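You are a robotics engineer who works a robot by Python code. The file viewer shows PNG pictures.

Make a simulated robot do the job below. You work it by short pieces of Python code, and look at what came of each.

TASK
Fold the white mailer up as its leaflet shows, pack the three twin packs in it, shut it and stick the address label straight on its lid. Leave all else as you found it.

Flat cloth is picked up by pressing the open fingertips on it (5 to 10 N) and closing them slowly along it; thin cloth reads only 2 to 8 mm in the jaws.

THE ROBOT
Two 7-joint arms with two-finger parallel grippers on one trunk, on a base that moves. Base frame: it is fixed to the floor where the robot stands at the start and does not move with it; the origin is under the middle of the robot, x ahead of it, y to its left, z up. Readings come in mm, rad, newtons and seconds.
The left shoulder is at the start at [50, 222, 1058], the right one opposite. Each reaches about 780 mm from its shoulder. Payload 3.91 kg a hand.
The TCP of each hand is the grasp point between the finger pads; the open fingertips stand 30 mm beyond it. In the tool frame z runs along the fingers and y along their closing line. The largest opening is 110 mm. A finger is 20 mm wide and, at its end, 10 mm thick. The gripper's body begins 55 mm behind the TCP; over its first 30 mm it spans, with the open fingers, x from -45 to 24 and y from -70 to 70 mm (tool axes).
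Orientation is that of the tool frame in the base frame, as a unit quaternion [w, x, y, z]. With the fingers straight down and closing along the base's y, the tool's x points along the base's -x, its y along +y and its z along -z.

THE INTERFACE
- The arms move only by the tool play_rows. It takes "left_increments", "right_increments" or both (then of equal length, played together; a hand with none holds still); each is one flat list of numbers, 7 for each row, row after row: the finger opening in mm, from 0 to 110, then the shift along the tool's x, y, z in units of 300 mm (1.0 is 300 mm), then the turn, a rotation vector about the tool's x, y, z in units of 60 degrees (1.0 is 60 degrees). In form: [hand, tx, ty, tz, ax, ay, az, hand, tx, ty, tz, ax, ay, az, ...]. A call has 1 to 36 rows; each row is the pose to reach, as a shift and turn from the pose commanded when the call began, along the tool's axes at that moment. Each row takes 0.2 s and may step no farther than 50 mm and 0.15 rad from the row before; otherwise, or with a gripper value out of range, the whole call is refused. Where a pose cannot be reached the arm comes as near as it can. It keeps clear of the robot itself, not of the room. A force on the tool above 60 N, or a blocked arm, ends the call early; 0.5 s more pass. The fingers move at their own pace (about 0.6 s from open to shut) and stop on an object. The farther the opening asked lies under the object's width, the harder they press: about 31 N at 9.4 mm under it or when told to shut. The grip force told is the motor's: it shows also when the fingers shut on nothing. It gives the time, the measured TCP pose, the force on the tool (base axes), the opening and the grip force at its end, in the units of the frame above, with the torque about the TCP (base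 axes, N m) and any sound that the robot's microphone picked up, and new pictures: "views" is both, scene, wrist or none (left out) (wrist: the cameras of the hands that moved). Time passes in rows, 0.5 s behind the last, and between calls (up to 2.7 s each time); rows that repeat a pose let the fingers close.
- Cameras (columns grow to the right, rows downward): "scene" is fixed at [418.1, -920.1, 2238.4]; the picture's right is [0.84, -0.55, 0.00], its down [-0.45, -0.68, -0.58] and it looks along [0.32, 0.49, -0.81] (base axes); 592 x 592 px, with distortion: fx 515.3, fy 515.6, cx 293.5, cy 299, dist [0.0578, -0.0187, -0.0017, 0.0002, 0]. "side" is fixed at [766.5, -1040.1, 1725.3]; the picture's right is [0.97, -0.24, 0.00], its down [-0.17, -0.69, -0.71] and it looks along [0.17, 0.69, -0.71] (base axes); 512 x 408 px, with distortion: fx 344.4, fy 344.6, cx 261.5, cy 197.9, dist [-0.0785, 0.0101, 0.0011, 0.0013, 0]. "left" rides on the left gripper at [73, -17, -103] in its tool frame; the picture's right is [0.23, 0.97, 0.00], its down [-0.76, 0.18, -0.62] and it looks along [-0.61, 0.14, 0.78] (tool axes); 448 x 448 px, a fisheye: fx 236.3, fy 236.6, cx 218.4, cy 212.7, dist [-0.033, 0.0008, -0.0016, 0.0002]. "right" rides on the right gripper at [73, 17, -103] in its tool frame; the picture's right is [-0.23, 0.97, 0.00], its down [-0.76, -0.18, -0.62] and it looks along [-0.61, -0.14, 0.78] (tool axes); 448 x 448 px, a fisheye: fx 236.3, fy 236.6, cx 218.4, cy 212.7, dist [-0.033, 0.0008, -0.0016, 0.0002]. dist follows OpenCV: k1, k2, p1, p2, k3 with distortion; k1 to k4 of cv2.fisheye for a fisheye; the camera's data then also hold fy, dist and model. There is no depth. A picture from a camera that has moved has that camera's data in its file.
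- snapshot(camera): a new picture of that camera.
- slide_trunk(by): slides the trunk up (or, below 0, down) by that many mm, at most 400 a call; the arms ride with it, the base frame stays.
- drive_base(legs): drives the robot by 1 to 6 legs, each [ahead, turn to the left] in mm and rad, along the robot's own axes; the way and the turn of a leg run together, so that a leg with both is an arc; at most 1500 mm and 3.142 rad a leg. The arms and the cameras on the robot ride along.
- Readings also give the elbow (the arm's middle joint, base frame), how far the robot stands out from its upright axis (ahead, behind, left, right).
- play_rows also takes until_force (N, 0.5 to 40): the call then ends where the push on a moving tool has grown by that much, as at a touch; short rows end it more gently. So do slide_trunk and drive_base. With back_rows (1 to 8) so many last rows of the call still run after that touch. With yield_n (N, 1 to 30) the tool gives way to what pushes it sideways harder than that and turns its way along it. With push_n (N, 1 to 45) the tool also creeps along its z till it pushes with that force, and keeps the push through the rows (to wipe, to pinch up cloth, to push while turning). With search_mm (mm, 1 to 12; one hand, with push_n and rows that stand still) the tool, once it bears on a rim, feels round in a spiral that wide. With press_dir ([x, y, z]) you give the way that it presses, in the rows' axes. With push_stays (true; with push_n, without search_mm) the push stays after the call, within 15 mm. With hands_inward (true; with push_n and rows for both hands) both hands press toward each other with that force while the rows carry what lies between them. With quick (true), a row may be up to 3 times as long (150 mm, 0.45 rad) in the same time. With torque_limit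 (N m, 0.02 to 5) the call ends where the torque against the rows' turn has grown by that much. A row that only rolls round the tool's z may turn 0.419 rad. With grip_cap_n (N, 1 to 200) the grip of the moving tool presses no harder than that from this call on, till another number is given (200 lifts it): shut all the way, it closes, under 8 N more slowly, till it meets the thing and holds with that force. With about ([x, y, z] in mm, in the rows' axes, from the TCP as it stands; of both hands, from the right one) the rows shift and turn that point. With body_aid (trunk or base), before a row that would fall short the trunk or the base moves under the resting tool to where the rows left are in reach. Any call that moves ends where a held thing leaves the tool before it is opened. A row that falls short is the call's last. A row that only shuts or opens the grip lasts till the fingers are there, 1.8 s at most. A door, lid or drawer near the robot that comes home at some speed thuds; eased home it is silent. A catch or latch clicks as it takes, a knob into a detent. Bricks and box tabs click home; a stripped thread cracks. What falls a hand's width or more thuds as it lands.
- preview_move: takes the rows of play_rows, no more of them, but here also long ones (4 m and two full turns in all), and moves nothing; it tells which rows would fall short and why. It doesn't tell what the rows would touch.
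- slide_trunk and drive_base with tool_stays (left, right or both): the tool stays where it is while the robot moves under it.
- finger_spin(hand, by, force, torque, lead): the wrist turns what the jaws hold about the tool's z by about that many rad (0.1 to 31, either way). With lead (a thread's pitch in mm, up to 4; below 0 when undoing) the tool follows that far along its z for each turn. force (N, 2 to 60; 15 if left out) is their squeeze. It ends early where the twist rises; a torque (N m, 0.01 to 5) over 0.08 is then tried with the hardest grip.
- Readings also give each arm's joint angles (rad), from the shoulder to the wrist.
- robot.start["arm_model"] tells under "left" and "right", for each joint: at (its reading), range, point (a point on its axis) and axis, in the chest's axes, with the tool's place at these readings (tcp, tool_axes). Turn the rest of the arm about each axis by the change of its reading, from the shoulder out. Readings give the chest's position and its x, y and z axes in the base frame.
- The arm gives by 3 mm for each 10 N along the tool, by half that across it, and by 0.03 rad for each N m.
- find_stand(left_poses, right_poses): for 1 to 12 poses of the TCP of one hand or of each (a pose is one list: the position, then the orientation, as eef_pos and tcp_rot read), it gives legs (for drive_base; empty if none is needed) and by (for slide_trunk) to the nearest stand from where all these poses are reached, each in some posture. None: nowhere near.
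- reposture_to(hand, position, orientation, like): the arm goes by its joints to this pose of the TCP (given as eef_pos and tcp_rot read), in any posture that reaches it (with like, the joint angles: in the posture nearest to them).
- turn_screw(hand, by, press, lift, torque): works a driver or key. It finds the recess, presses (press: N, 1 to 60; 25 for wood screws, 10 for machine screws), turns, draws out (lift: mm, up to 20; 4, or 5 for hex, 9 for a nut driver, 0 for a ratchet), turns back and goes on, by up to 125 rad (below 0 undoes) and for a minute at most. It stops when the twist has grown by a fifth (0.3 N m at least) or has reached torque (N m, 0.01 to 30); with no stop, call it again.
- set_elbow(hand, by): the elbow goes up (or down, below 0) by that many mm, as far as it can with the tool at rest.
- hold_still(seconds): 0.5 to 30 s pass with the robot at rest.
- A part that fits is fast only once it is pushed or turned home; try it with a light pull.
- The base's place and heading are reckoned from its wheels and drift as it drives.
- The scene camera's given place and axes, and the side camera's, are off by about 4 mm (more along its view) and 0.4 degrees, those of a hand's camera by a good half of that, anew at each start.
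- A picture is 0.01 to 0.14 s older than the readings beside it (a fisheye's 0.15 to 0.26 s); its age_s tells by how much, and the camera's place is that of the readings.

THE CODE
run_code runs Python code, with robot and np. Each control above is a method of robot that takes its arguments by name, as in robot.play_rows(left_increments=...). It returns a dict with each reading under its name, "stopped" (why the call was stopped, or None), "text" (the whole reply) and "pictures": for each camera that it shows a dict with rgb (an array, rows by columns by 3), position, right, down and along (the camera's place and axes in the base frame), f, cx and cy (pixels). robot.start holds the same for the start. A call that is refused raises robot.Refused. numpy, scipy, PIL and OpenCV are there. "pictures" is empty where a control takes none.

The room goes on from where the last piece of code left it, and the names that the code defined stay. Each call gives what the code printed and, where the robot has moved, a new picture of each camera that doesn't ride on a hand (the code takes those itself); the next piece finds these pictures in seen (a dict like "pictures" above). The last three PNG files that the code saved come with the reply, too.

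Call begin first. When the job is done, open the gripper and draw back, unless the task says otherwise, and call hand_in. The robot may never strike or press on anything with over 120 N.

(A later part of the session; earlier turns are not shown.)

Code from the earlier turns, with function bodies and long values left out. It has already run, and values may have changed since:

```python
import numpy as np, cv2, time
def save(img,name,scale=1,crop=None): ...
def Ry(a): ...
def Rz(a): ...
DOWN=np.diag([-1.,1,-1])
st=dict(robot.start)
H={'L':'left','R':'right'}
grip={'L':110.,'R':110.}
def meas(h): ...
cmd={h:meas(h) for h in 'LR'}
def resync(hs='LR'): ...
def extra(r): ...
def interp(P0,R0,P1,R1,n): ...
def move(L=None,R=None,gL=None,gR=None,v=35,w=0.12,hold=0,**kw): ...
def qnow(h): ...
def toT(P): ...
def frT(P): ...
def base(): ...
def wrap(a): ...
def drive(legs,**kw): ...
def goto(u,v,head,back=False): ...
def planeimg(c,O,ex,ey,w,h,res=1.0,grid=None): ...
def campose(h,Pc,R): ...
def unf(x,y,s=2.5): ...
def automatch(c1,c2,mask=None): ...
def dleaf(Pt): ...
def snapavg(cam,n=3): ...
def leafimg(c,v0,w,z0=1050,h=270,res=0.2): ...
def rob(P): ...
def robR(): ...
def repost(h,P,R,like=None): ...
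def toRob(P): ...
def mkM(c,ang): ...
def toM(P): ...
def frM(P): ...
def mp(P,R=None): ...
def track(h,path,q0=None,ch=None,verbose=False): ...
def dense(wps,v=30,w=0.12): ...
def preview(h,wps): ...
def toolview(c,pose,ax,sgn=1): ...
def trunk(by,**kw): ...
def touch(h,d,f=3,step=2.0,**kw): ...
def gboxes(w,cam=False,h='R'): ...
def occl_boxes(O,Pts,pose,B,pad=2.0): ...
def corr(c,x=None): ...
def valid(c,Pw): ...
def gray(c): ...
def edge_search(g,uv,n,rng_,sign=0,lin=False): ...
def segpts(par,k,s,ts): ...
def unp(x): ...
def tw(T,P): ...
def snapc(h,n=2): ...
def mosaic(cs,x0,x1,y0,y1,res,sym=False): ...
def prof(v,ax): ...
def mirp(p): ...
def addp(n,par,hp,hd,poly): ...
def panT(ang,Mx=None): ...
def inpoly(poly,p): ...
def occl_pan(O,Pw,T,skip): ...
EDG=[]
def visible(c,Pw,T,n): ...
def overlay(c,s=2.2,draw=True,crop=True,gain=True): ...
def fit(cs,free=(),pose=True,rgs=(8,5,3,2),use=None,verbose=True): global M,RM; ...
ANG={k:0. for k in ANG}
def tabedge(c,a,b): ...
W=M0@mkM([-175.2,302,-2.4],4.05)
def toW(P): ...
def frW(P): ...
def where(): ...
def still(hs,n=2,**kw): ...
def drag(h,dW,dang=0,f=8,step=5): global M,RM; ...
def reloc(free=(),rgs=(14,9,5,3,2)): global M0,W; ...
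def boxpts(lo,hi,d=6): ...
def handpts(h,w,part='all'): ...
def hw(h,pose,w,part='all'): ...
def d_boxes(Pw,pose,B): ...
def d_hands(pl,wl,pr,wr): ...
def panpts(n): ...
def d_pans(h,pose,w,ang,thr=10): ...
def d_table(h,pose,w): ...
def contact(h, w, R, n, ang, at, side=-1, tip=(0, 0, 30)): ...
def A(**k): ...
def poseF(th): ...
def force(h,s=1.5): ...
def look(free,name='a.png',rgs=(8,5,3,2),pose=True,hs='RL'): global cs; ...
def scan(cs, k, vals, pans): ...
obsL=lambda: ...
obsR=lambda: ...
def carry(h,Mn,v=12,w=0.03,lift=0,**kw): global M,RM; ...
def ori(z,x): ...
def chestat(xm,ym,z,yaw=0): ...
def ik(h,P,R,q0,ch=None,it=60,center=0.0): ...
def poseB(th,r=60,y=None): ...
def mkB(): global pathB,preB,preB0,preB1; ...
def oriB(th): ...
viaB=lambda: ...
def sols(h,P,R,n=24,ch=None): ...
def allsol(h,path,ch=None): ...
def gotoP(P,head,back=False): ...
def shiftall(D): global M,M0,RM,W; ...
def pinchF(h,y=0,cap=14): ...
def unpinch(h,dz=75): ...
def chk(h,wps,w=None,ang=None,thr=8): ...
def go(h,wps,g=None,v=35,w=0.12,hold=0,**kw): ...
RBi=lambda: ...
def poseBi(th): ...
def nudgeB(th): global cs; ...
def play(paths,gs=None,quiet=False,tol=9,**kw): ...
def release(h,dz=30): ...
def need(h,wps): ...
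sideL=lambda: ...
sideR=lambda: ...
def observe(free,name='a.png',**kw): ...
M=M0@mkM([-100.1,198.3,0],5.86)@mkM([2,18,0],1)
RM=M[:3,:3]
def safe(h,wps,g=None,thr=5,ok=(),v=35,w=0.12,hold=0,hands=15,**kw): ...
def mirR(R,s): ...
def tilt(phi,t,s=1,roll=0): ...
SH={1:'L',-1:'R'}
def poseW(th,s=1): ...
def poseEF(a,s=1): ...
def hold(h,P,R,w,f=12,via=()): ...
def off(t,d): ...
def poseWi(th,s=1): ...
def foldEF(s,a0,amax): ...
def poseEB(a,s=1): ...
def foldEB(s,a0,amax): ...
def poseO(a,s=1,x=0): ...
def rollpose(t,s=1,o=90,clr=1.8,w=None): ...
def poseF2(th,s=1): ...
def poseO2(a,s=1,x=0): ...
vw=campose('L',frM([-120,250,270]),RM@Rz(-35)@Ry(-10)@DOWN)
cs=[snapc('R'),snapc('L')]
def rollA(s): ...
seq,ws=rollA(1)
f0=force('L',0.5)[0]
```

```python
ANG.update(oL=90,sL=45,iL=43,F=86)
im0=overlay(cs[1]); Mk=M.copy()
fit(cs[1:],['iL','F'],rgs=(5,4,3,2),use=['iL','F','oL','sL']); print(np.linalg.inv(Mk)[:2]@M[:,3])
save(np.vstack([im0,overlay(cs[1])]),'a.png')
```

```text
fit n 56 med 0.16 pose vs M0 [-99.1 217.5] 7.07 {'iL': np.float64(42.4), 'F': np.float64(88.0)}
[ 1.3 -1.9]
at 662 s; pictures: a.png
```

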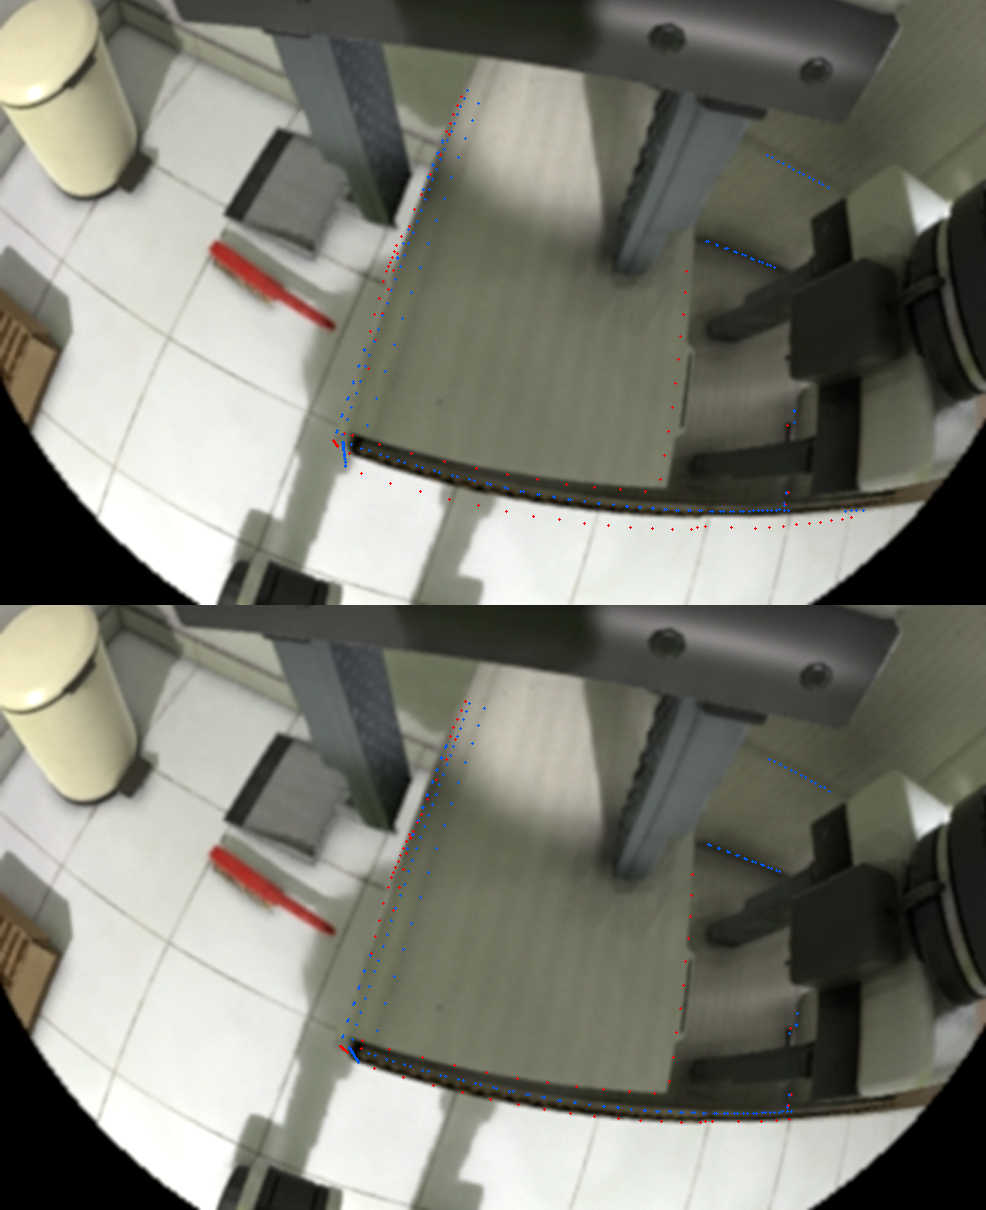

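```python
def rollB(s,t0,t1,n,w0):
    seq=[];ws=[];wq=w0
    for t in np.linspace(t0,t1,n):
        wm=rollpose(t,s)[1]
        if wm<=wq-3.5: wq=wm
        seq.append(rollpose(t,s,w=wq)[0]); ws.append(wq)
    return seq,ws
seq,ws=rollB(1,92,125,12,63)
play({'L':seq},{'L':ws}); print(force('L',0.5)[0]-f0)
seq,ws=rollB(1,127,152,14,grip['L'])
play({'L':seq},{'L':ws}); print(force('L',0.5)[0]-f0,ws)
ANG.update(sL=76,iL=76)
cs=[snapc('R'),snapc('L')]; save(overlay(cs[1]),'a.png')
```

```text
L pos [456.4 619.7 855.4] err [0.4 0.4 0.1] rerr [-0.1  0.  -0. ] F [ 0.  -1.3  1.3] w 58.5 gf 1.1 q [1.18, 0.67, -1.32, 1.81, 1.36, -1.5, 1.12]
   stop: None | 
[ 0.1 -1.9  1.2]
L pos [454.3 625.6 838.5] err [1.3 0.3 0.3] rerr [-0.2  0.2  0.2] F [ 1.3 -1.2  2.1] w 42.7 gf 1.2 q [1.19, 0.63, -1.37, 1.77, 1.3, -1.56, 1.14]
   stop: None | 
[ 0.2 -1.2  1.3] [np.float64(58.75), np.float64(58.75), np.float64(54.75), np.float64(54.75), np.float64(54.75), np.float64(51.0), np.float64(51.0), np.float64(51.0), np.float64(46.75), np.float64(46.75), np.float64(46.75), np.float64(42.0), np.float64(42.0), np.float64(42.0)]
at 669 s; pictures: scene, side, a.png
```

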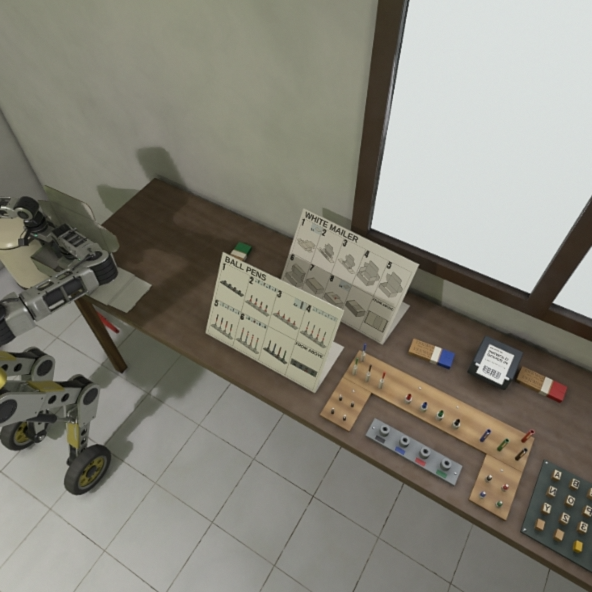

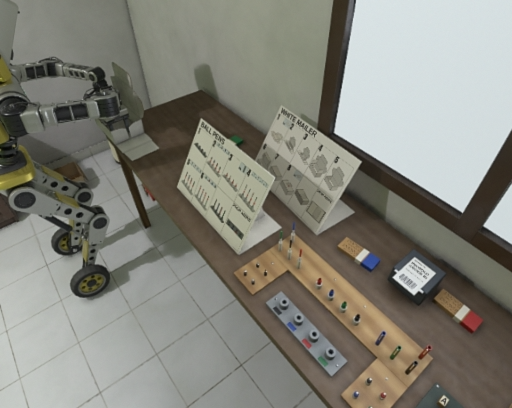

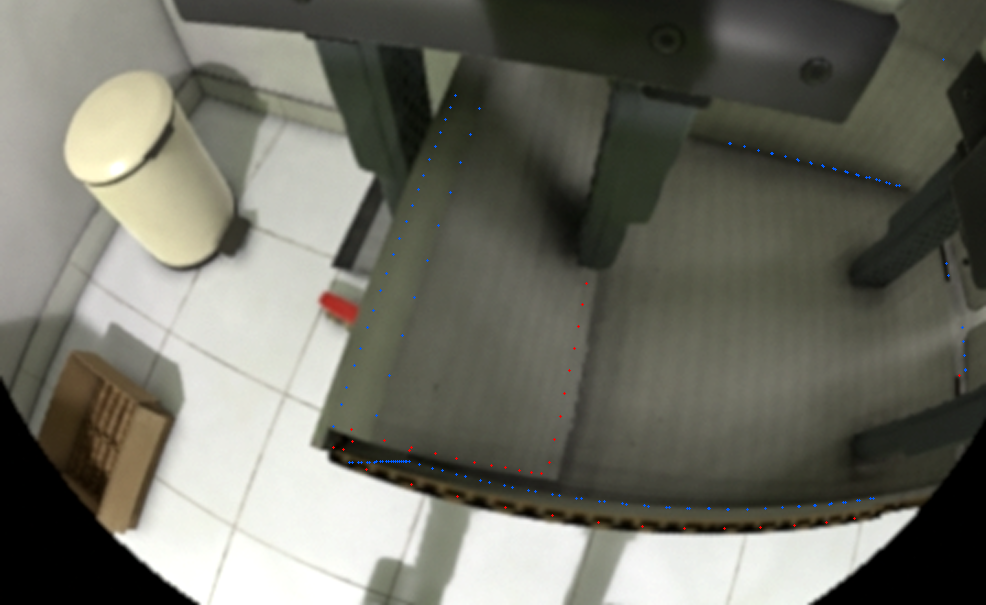

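```python
def closeseq(s,tw_):
    for t,clr in tw_:
        p_,w_=rollpose(t,s,clr=clr)
        r=play({SH[s]:interp(*cmd[SH[s]],*p_,2)+[p_]},{SH[s]:[grip[SH[s]],w_,w_]},quiet=True)
        f=np.array(st[H[SH[s]]+'_contact_force'])@RM-f0
        print(t,w_,'w',st[H[SH[s]]+'_gripper_width'],'gf',st[H[SH[s]]+'_grasp_force'],'F',f,extra(r))
        if np.linalg.norm(f)>10: return False
    return True
ok=closeseq(1,[(155,1.5),(159,1.2),(163,1.0),(167,0.8),(171,0.6),(175,0.4)])
ANG.update(sL=87.5,iL=87.5)
cs=[snapc('L')]; save(overlay(cs[0]),'a.png')
```

```text
155 35.75 w 36.1 gf 0.9 F [-1.2  0.3  2.4] 
159 31.75 w 31.0 gf 3.1 F [-1.6  0.9  2.7] 
163 27.75 w 28.1 gf 2.1 F [-1.4  1.5  3.9] 
167 23.75 w 26.5 gf 9.8 F [0.5 0.4 2.5] 
171 19.5 w 24.5 gf 13.5 F [-0.3 -1.1  7.5] 
175 15.25 w 22.4 gf 25.3 F [ 0.5 -1.5  9.1]
at 674 s; pictures: scene, side, a.png
```

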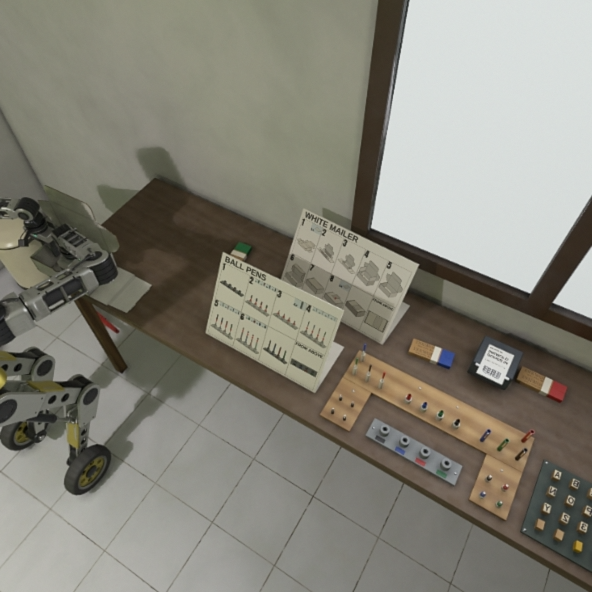

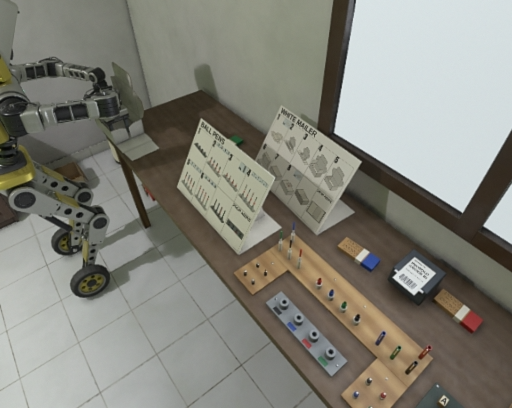

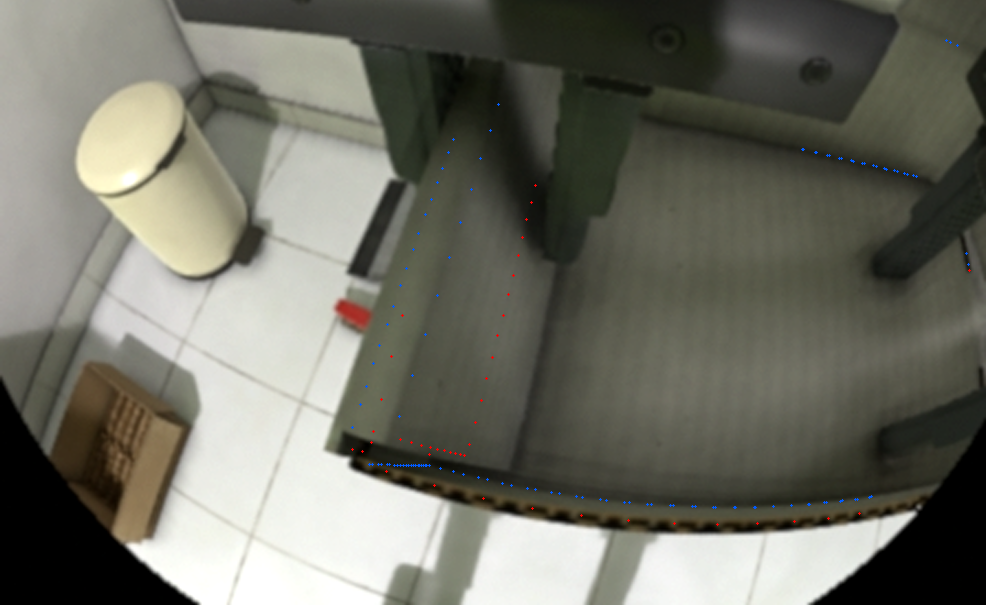

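```python
def rep(h,r=None,tag=''):
    print(tag,'pos',toM(meas(h)[0]),'w',st[H[h]+'_gripper_width'],'gf',st[H[h]+'_grasp_force'],'F',np.array(st[H[h]+'_contact_force'])@RM-f0,'' if r is None else extra(r))
for i in range(3):
    r=move(L=(cmd['L'][0]+[0,0,1.5],None),hold=2,quiet=True); rep('L',r,i)
    if st['left_gripper_width']<17: break
cs=[snapc('L')]; save(overlay(cs[0],draw=False),'a.png')
```

```text
0 pos [  1.6 106.5  52. ] w 22.4 gf 18.8 F [-0.  -2.6  5.6] 
1 pos [  1.5 106.6  52. ] w 22.4 gf 19.1 F [-0.3 -3.3  3.9] 
2 pos [  1.5 106.7  52. ] w 22.3 gf 18.0 F [ 0.7 -3.8  0.5]
at 676 s; pictures: scene, side, a.png
```

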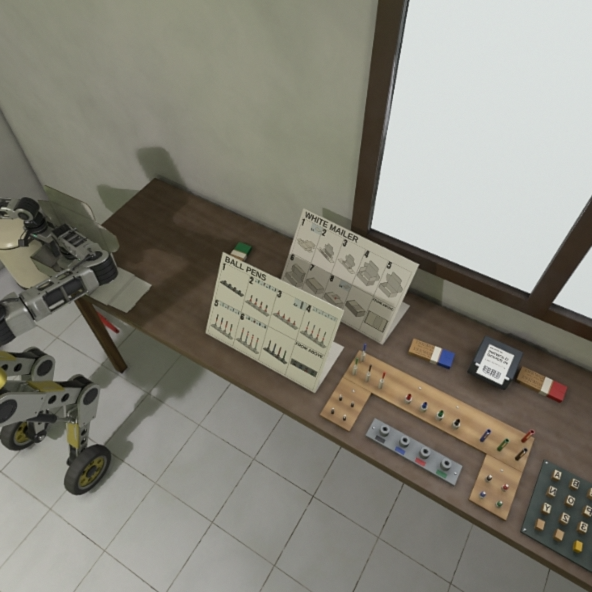

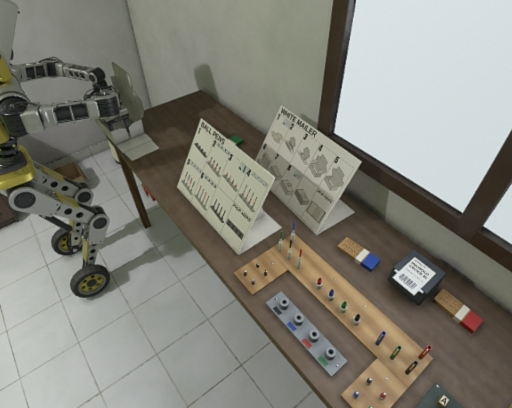

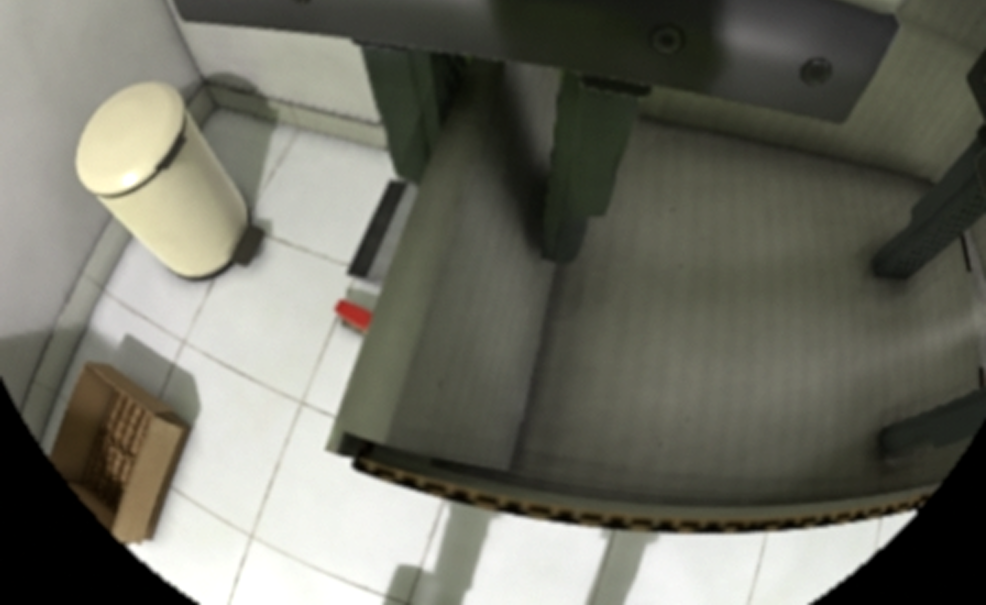

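```python
for i in range(2):
    r=move(L=off(cmd['L'],[0,-1.5,0]),hold=2,quiet=True); rep('L',r,i)
def zoom(c,Pm,size=110,px=700,gain=True,draw=False):
    # virtual pinhole view from the camera toward a point given in M
    O=np.array(c['position'],float); z=frM(Pm)-O; D=np.linalg.norm(z); z/=D; up=-np.array(c['down'])*(-1 if c['model']=='fisheye' else 1); x=np.cross(z,up); x/=np.linalg.norm(x); y=np.cross(z,x)
    O0=frM(Pm)-x*size/2-y*size/2; im=planeimg(c,O0,x,y,size,size,size/px).astype(float)
    if gain: lo,hi=np.percentile(im,[1,85]); im=np.clip((im-lo*0.7)/(hi-lo*0.7),0,1.25)**0.9*205
    im=np.ascontiguousarray(np.clip(im,0,255).astype(np.uint8))
    if draw:
        T=panT(ANG)
        for n,pts,d,cre in EDG:
            Pw=tw(T[n],pts); uv,ok=visible(c,Pw,T,n); q=(Pw-O)[ok]; q=O+q*(D/(q@z))[:,None]-O0
            for u in np.c_[q@x,q@y]*px/size:
                if np.abs(u).max()<5000: cv2.circle(im,(int(u[0]),int(u[1])),2,(0,90,255) if cre else (255,0,0),-1)
    return im
c=snapc('L',6); ANG.update(oL=89,sL=82,iL=84)
save(np.hstack([zoom(c,[-40,100,25],130),zoom(c,[-40,100,25],130,draw=True)]),'a.png')
```

```text
0 pos [  1.5 106.7  52.1] w 21.9 gf 17.5 F [ 0.4 -0.4  1.5] 
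1 pos [  1.5 106.3  52.2] w 21.7 gf 17.5 F [-0.2  2.7  1.2]
at 677 s; pictures: scene, side, a.png
```

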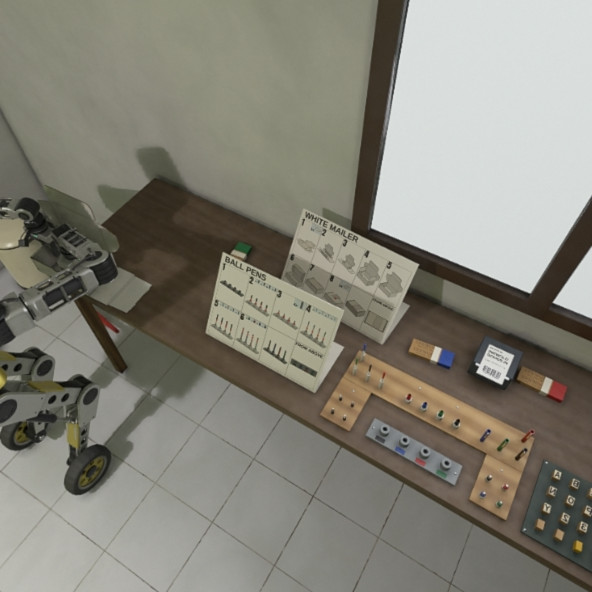

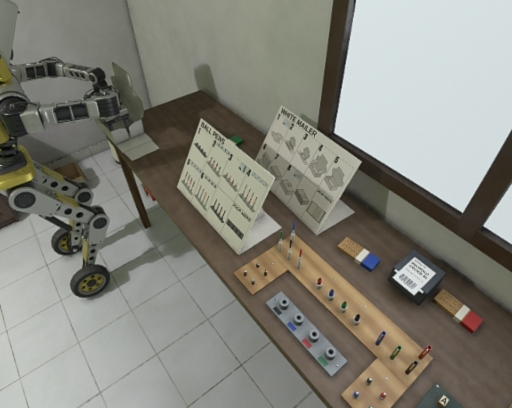

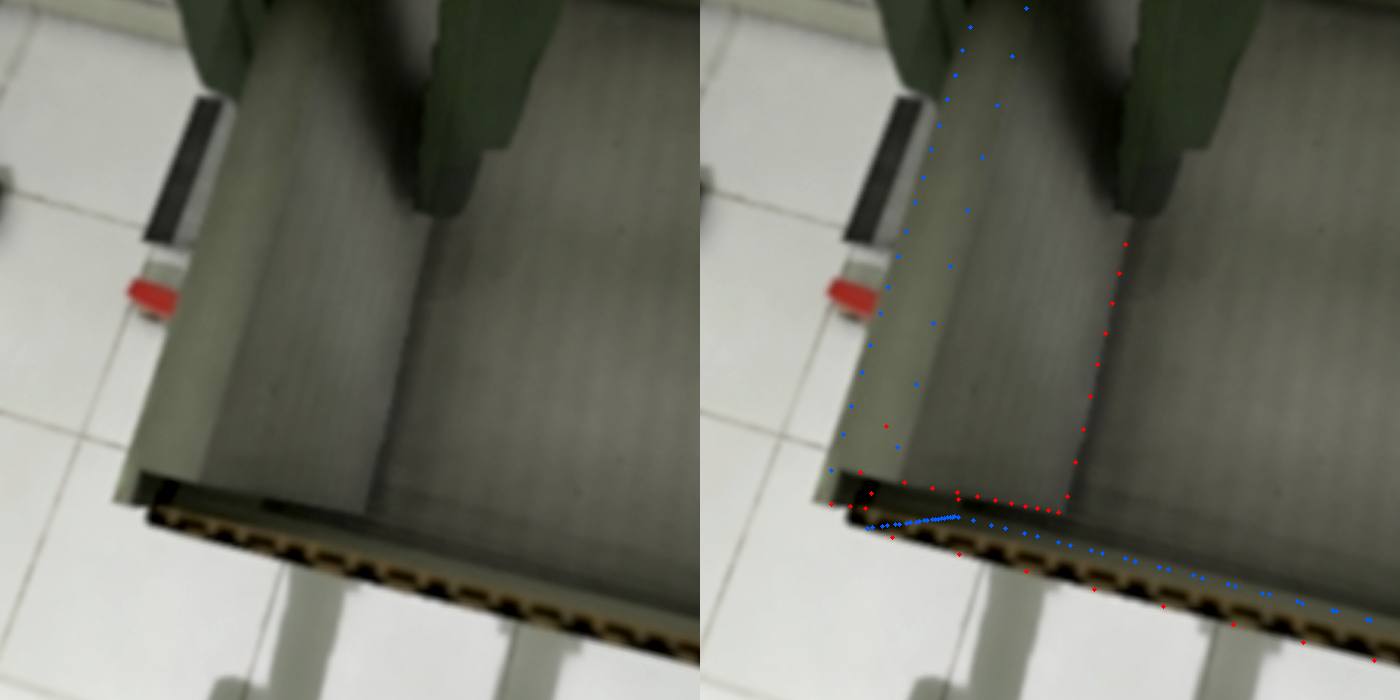

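```python
r=play({'L':[off(cmd['L'],[0,2,0])]*4},{'L':0},quiet=True); rep('L',r,'shut')
for i in range(4):
    if st['left_gripper_width']<15: break
    r=move(L=off(cmd['L'],[0,0.5,1.5]),hold=2,quiet=True,tol=12); rep('L',r,i)
c=snapc('L',4); save(zoom(c,[-40,100,25],130),'a.png')
```

```text
shut pos [  1.1 110.6  54.2] w 14.9 gf 28.3 F [-1.   5.   3.5]
at 679 s; pictures: scene, side, a.png
```

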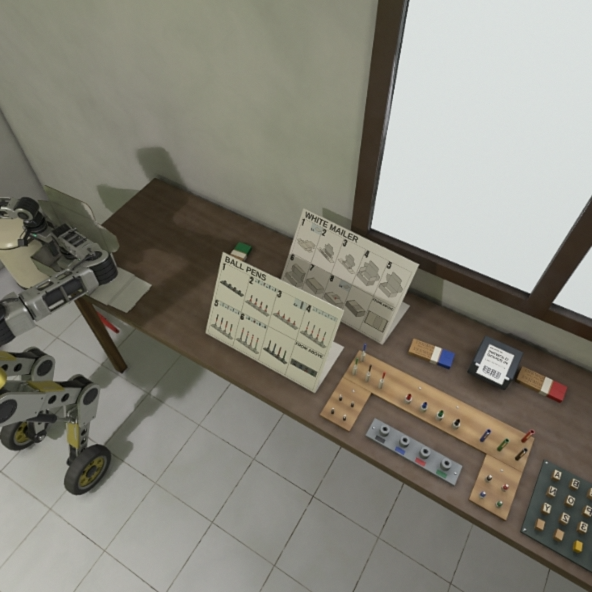

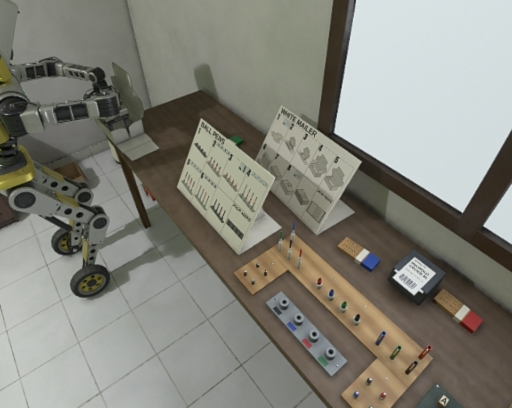

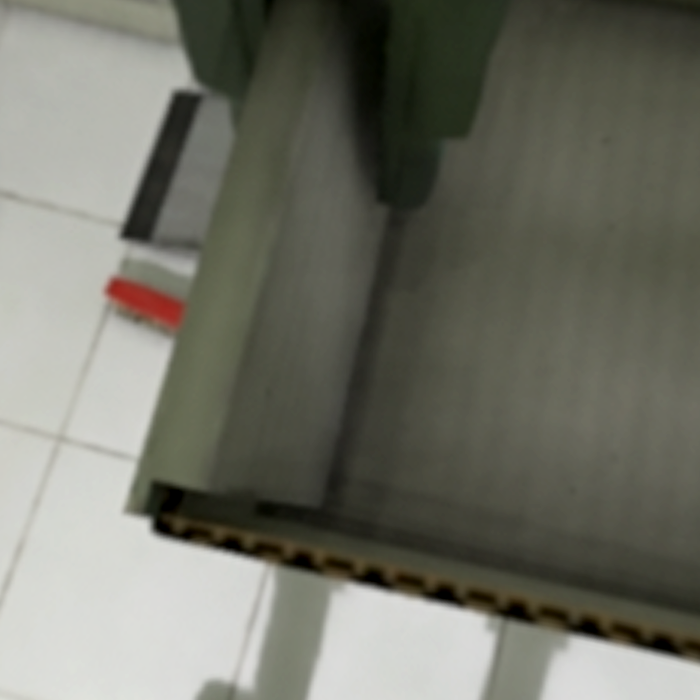

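```python
for i in range(4):
    f=np.array(st['left_contact_force'])@RM-f0
    d=np.array([0,np.clip(f[1]/2.2+0.7,-1,3.5),np.clip(f[2]/2.2+0.5,0,2.5)])
    r=move(L=off(cmd['L'],d),hold=3,quiet=True,tol=12); rep('L',r,(i,d))
    if st['left_gripper_width']<10.3: break
c=snapc('L',4); save(zoom(c,[-40,100,25],130),'a.png')
```

```text
(0, array([0. , 3. , 2.1])) pos [  1.4 112.5  54.2] w 9.4 gf 30.6 F [-0.6  2.4 -0.1]
at 680 s; pictures: scene, side, a.png
```

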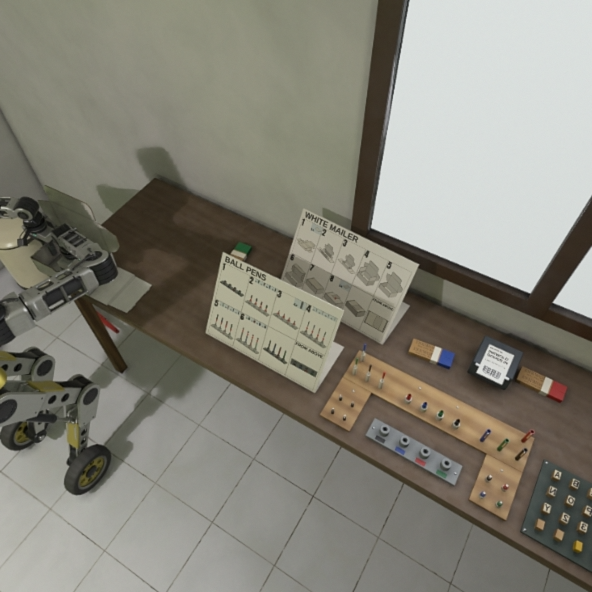

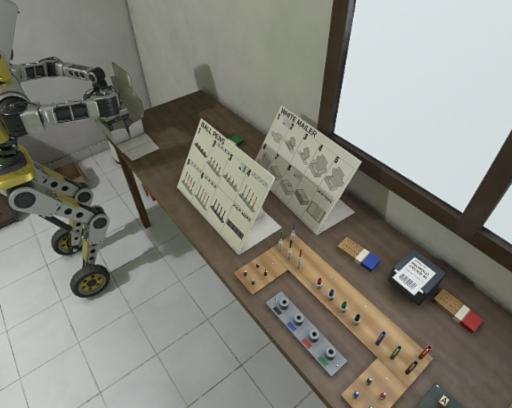

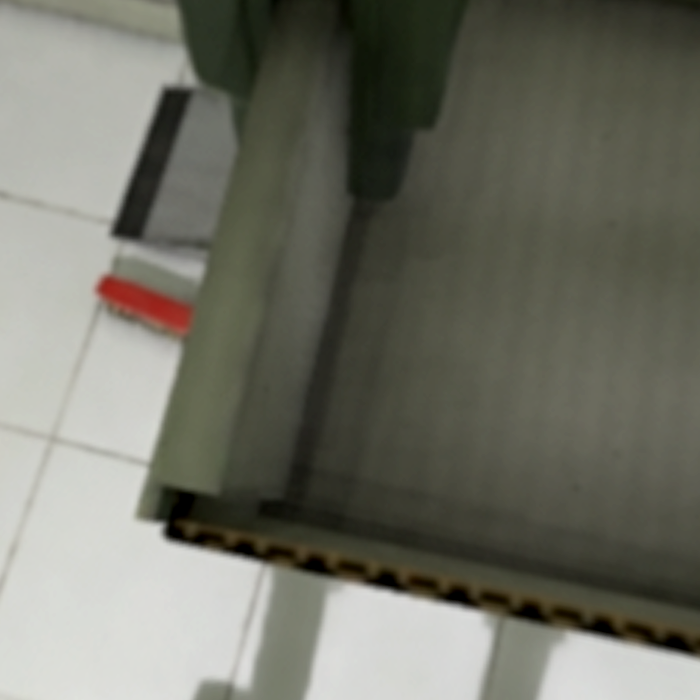

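```python
print([k for k in r if k not in robot.start]); print({k:v for k,v in st.items() if k not in robot.start})
def extra(r):
    return ' | '.join(l for l in r['text'].split('\n') if l.strip() and (l.split(':')[0] not in robot.start))
for i in range(4):
    r=move(L=off(cmd['L'],[0,0.3 if i<2 else 0,-1.5]),hold=2,quiet=True,tol=12); rep('L',r,i)
```

```text
['left_mean force', 'right_mean force', 'right_still pressing with', "left joints allow a turn about the tool's z of"]
{'taken': '', "left joints allow a turn about the tool's z of": [4.189, -2.094], "right joints allow a turn about the tool's z of": [3.316, -2.618], 'left_mean force': [-1.3, 2.86, 0.91], 'right_mean force': [0.6, -2.71, 22.35], 'stopped in row 23 (left hand)': "the force on the tool changed by as much as was asked; the commanded pose now lies on the row's line, as far along as the tool got", 'stopped in row 11 (left hand)': "the force on the tool changed by as much as was asked; the commanded pose now lies on the row's line, as far along as the tool got", 'stopped in row 9 (right hand)': "the force on the tool changed by as much as was asked; the commanded pose now lies on the row's line, as far along as the tool got", 'right_still pressing with': 22, 'stopped in row 3 (right hand)': "the force on the tool changed by as much as was asked; the commanded pose now lies on the row's line, as far along as the tool got", 'stopped in row 10 (right hand)': "the force on the tool changed by as much as was asked; the commanded pose now lies on the row's line, as far along as the tool got", 'left hand out of reach, approached as far as the arm can': 'row 1', 'stopped in row 11 (right hand)': "the force on the tool changed by as much as was asked; the commanded pose now lies on the row's line, as far along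 as the tool got", 'stopped in row 12 (left hand)': "the force on the tool changed by as much as was asked; the commanded pose now lies on the row's line, as far along as the tool got", 'left_still pressing with': 20}
L pos [449.8 635.1 836.6] err [0.9 1.3 1.7] rerr [ 0.1  0.2 -0.1] F [-2.2  2.8  3.1] w 8.8 gf 31.1 q [1.2, 0.63, -1.38, 1.77, 1.27, -1.6, 1.14]
   stop: None | left_mean force: [-2.3, 3.43, 3.61] | right_mean force: [0.73, -3.18, 21.84] | right_still pressing with: 22 | left joints allow a turn about the tool's z of: [4.189, -1.92]
0 pos [  1.4 112.8  54.2] w 8.8 gf 31.1 F [-1.   3.6  3.1] left_mean force: [-2.3, 3.43, 3.61] | right_mean force: [0.73, -3.18, 21.84] | right_still pressing with: 22 | left joints allow a turn about the tool's z of: [4.189, -1.92]
L pos [449.8 635.1 836.6] err [1.1 1.1 3.2] rerr [ 0.1  0.2 -0.1] F [-0.8  1.5  5.4] w 8.8 gf 31.1 q [1.2, 0.63, -1.38, 1.77, 1.27, -1.6, 1.14]
   stop: None | left_mean force: [-1.09, 2.31, 4.94] | right_mean force: [0.61, -2.33, 22.11] | right_still pressing with: 22 | left joints allow a turn about the tool's z of: [4.189, -1.92]
1 pos [  1.4 112.8  54.2] w 8.8 gf 31.1 F [-0.3  1.8  5.4] left_mean force: [-1.09, 2.31, 4.94] | right_mean force: [0.61, -2.33, 22.11] | right_still pressing with: 22 | left joints allow a turn about the tool's z of: [4.189, -1.92]
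L pos [449.8 635.2 836.5] err [1.1 1.2 4.6] rerr [ 0.1  0.2 -0.1] F [-1.5  3.   9.6] w 8.8 gf 30.5 q [1.2, 0.63, -1.38, 1.77, 1.27, -1.6, 1.14]
   stop: None | left_mean force: [-1.49, 2.09, 9.03] | right_mean force: [1.27, -1.8, 21.7] | right_still pressing with: 22 | left joints allow a turn about the tool's z of: [4.189, -1.92]
2 pos [  1.4 112.8  54.1] w 8.8 gf 30.5 F [-0.3  3.5  9.6] left_mean force: [-1.49, 2.09, 9.03] | right_mean force: [1.27, -1.8, 21.7] | right_still pressing with: 22 | left joints allow a turn about the tool's z of: [4.189, -1.92]
L pos [449.8 635.1 836.5] err [1.1 1.1 6.1] rerr [ 0.1  0.2 -0.1] F [-1.8  1.3 12.3] w 8.8 gf 30.7 q [1.2, 0.63, -1.38, 1.77, 1.27, -1.6, 1.14]
   stop: None | left_mean force: [-1.7, 2.56, 10.83] | right_mean force: [1.25, -2.0, 21.66] | right_still pressing with: 22 | left joints allow a turn about the tool's z of: [4.189, -1.92]
3 pos [  1.4 112.8  54.1] w 8.8 gf 30.7 F [-1.3  2.1 12.3] left_mean force: [-1.7, 2.56, 10.83] | right_mean force: [1.25, -2.0, 21.66] | right_still pressing with: 22 | left joints allow a turn about the tool's z of: [4.189, -1.92]
at 682 s; pictures: scene, side
```

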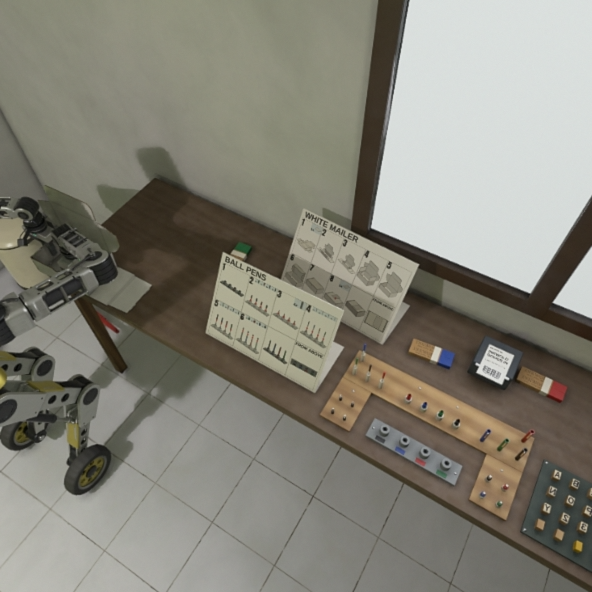

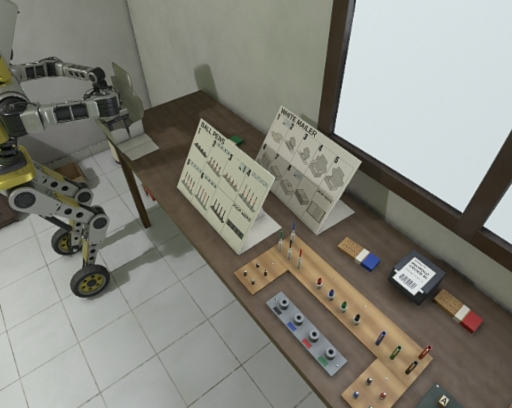

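```python
def extra(r):
    return ' | '.join(l for l in r['text'].split('\n') if l.strip() and (l.split(':')[0] not in robot.start) and not any(x in l for x in('mean force','still pressing','joints allow','as much as was asked')))
r=play({'L':[cmd['L']]*4},grip_cap_n=8,quiet=True,tol=15); rep('L',r,'cap')
for i in range(4):
    r=move(L=off(cmd['L'],[0,0,-2]),hold=1,quiet=True,tol=18); rep('L',r,i)
c=snapc('L',4); save(zoom(c,[-40,100,25],130),'a.png')
```

```text
cap pos [  1.3 112.1  54.2] w 9.4 gf 9.8 F [-1.3  3.3 10. ] 
0 pos [  1.4 112.2  51.5] w 9.5 gf 9.0 F [-0.8  4.4  9.9] 
L pos [448.9 635.9 832. ] err [0.2 1.9 5.6] rerr [ 0.1  0.1 -0.1] F [-1.6  3.8  9.7] w 9.6 gf 9.9 q [1.19, 0.63, -1.39, 1.76, 1.26, -1.59, 1.14]
   stop: None | heard: click, click
1 pos [  0.9 113.9  49.6] w 9.6 gf 9.9 F [-0.   4.2  9.7] heard: click, click
2 pos [  1.  112.4  48.1] w 9.7 gf 9.0 F [0.1 3.7 9.3] 
3 pos [  1.  111.4  45.3] w 9.7 gf 9.6 F [-0.7  4.9  9.4]
at 686 s; pictures: scene, side, a.png
```

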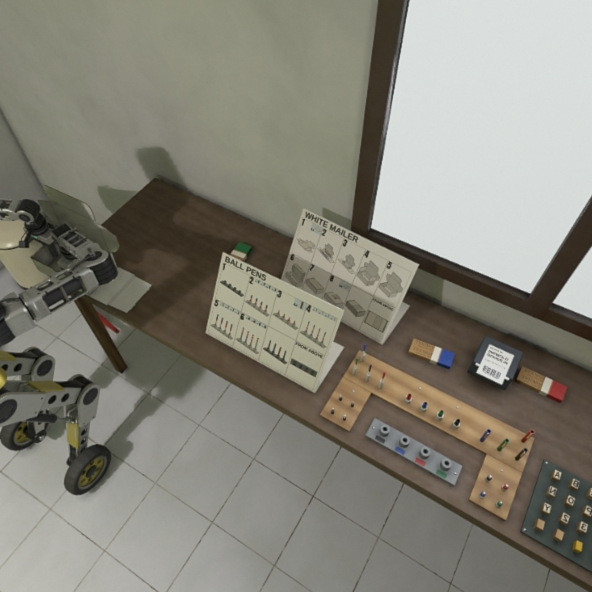

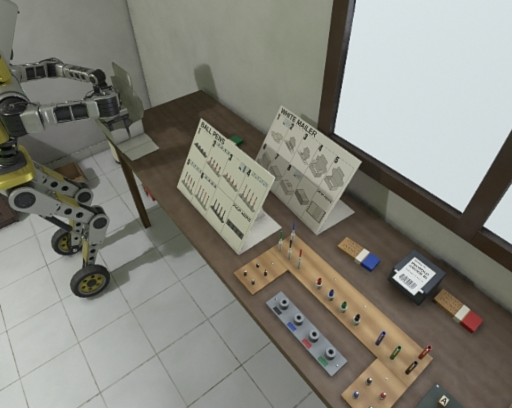

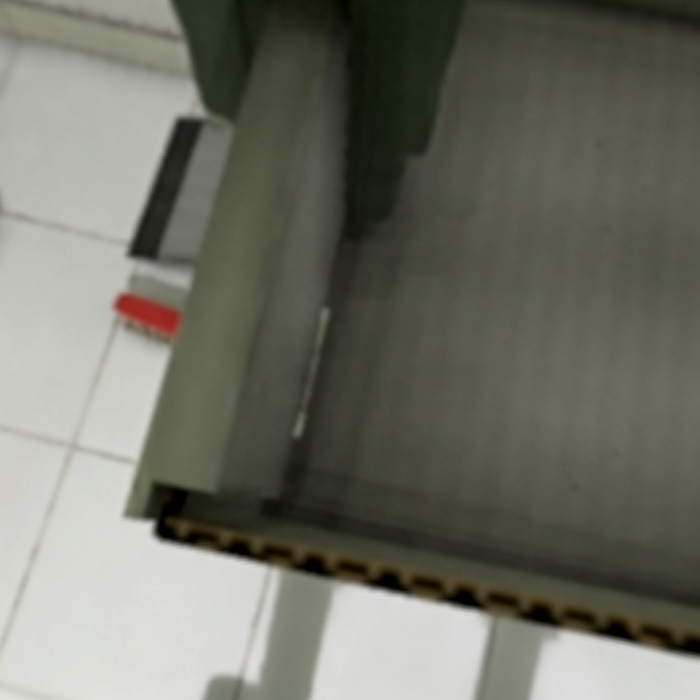

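```python
r=play({'L':[off(cmd['L'],[0,1,3])]*3},{'L':24},quiet=True,tol=18,grip_cap_n=200); rep('L',r,'open')
ANG.update(oL=90,sL=90,iL=90)
r=move(L=off(cmd['L'],[0,0,95]),v=15,hold=1,quiet=True); resync('L')
c=snapc('L',3); save(overlay(c),'b.png')
safe('L',[sideL()],g=110,hold=1)
release('R',25)
safe('R',[mp([-15,-50,150],Rz(90)@DOWN),mp([-25,-190,165],Rz(90)@DOWN),sideR()],hold=1)
observe(['B','F','eFR','eBR','oL','lid'])
```

```text
open pos [  0.6 114.   43.6] w 23.7 gf 0.0 F [0.1 0.4 0.1] 
fit n 215 med 0.32 pose vs M0 [-100.1  217.4] 7.1 {'B': np.float64(88.4), 'F': np.float64(87.9), 'eFR': np.float64(86.3), 'eBR': np.float64(82.8), 'oL': np.float64(85.3), 'lid': np.float64(-1.8)}
box in W [ 68.9 -89.7] 3.05 robot in W [-365.9 -114.3] 1.0 robot in M [-435.5   -1.5]
at 697 s; pictures: scene, side, b.png, a.png
```

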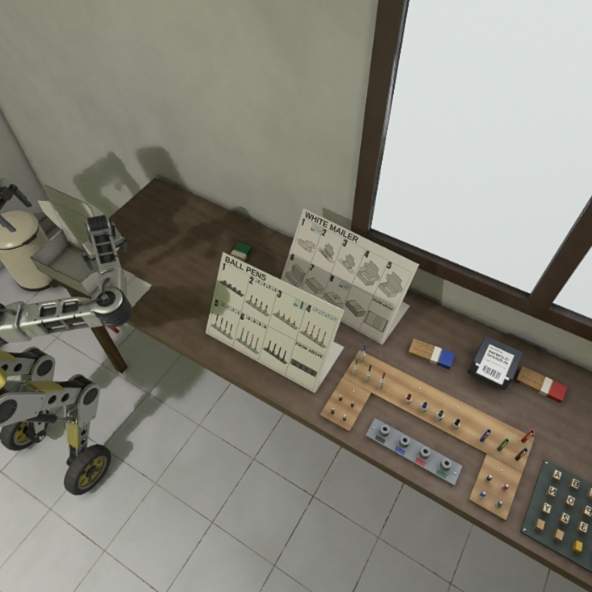

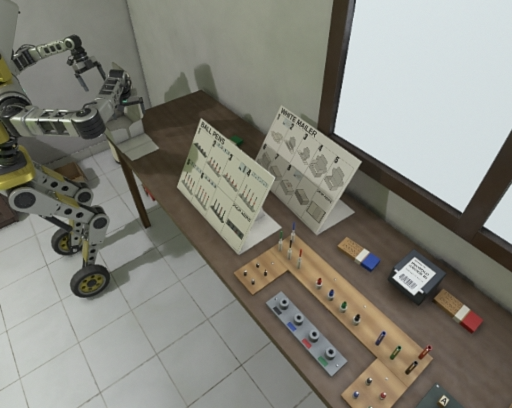

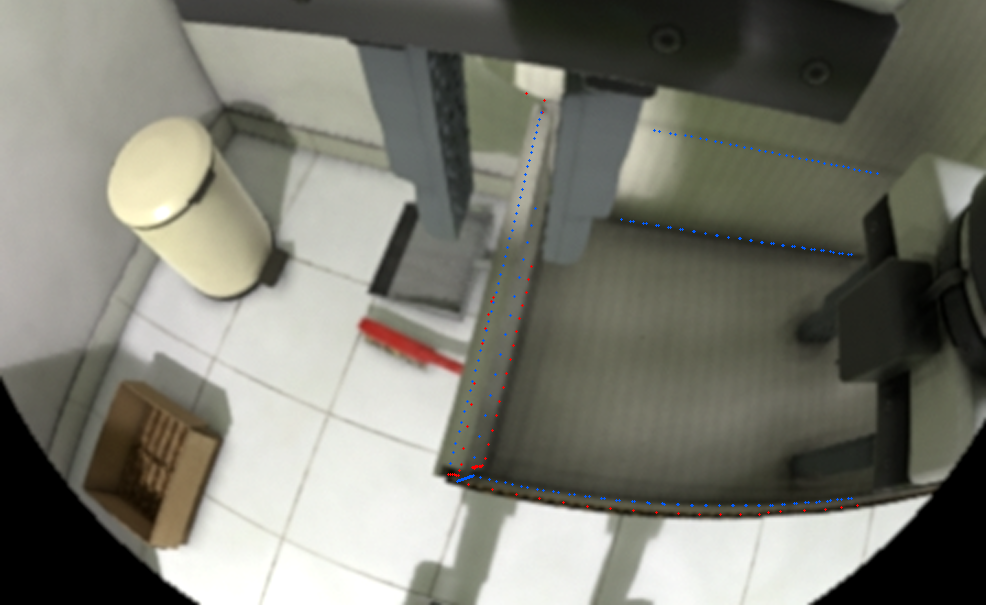

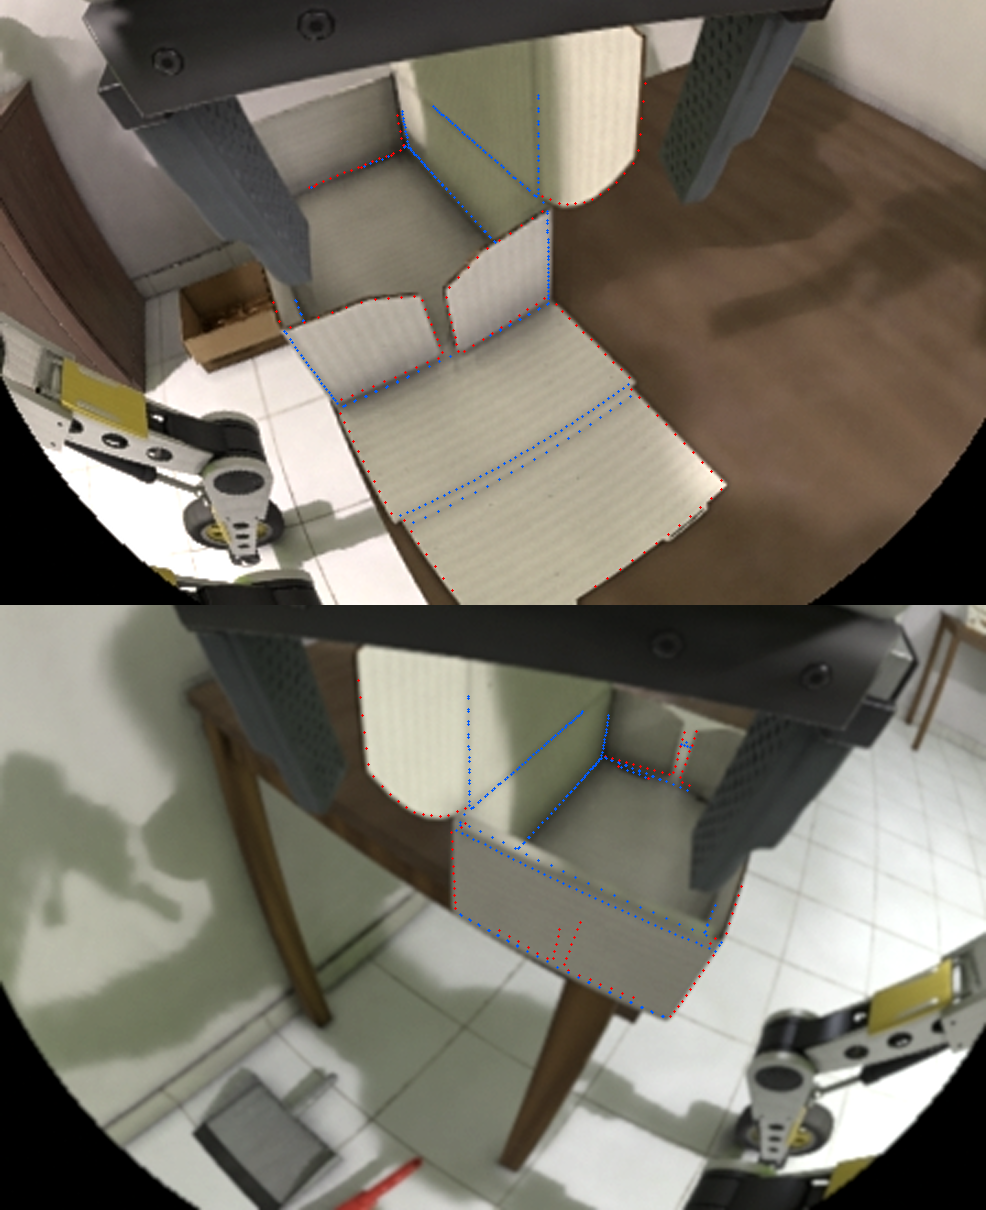

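```python
ANG.update(oL=89,sL=90,iL=89)
def pinchS(s,cap=15,z=56):
    h=SH[s]; safe(h,[mp([-8,113*s+40*s,175],DOWN),mp([-5,113*s,135],DOWN)],g=36,hold=1); e=cmd[h][0]-meas(h)[0]
    safe(h,[(frM([-5,113*s,z])+e,RM@DOWN)],v=15,hold=1)
    r=play({h:[cmd[h]]*6},{h:0},grip_cap_n=cap)
move(gL=36,hold=2,quiet=True)
pinchS(1)
carry('L',W@mkM([73,-140,2.4],-11))
play({'L':[cmd['L']]*3},{'L':36},quiet=True); move(L=off(cmd['L'],[0,0,85]),v=15,quiet=True,hold=1); resync()
safe('L',[off(cmd['L'],[-5,40,30]),sideL()],hold=1)
observe(['B','F','eFR','eBR','lid'])
def poseO(a,s=-1): return contact(SH[s],0,tilt(np.interp(a,[0,25,50],[-68,-72,-90]),np.interp(a,[0,50,90],[55,50,40]),s),'i'+SH[s],A(**{'o'+SH[s]:a}),(np.interp(a,[0,18,45],[-48,-48,-10]),np.interp(a,[0,40,90],[257,240,225])*s))
for a in(-4,0,8,16,25,45): t=poseO(a); print('O',a,toM(t[0]+t[1][:,2]*30),round(d_table('R',t,0)),d_pans('R',t,0,A(oR=a),12))
t=poseO(-4); print(round(d_table('R',off(t,[-8,-35,0]),0)),preview('R',[off(t,[-25,-45,130]),off(t,[-8,-35,0]),t]+[poseO(a) for a in(20,45)]))
```

```text
L pos [443.1 632.3 837.5] err [-2.4 -0.8 -0.9] rerr [-0.2 -0.2 -0.4] F [-0.4 -0.8 -0.3] w 9.2 gf 14.3 q [1.21, 0.65, -1.4, 1.81, 1.28, -1.58, 1.17]
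   stop: None | 
L pos [492.6 599.3 836.8] err [-2.3  1.4 -1.6] rerr [0.3 0.2 0.8] F [-2.   4.2  0.5] w 13.9 gf 15.9 q [1.25, 0.45, -1.42, 1.6, 1.28, -1.59, 0.93]
   stop: None | 
fit n 83 med 0.19 pose vs M0 [-89.3 180.9] -6.68 {'B': np.float64(99.6), 'F': np.float64(91.7), 'eFR': np.float64(54.2), 'eBR': np.float64(91.4), 'lid': np.float64(-27.2)}
box in W [  77.1 -126.9] -10.73 robot in W [-365.9 -114.2] 1.0 robot in M [-437.6  -70. ]
O -4 [ -48.  -254.4  -42.8] 6 {'iR': -1.6}
O 0 [ -48.  -257.   -31.6] 6 {'iR': -0.4}
O 8 [ -48.  -256.    -8.4] 6 {'iR': -1.2}
O 16 [ -48.  -251.6   13. ] 13 {'iR': -1.0}
O 25 [ -38.1 -243.    35.2] 30 {'iR': 0.0}
O 45 [ -10.  -210.5   77.9] 73 {'iR': 0.3}
20 right hand would fall short: row 2, 3 (row 2: joint 3, 5 at its end (1 is at the shoulder); short by 24.0 mm and 0.0 rad; another posture of the arm reaches the last pose; with body_aid the robot looks for a place from which the rows are in reach)
at 715 s; pictures: scene, side, a.png
```

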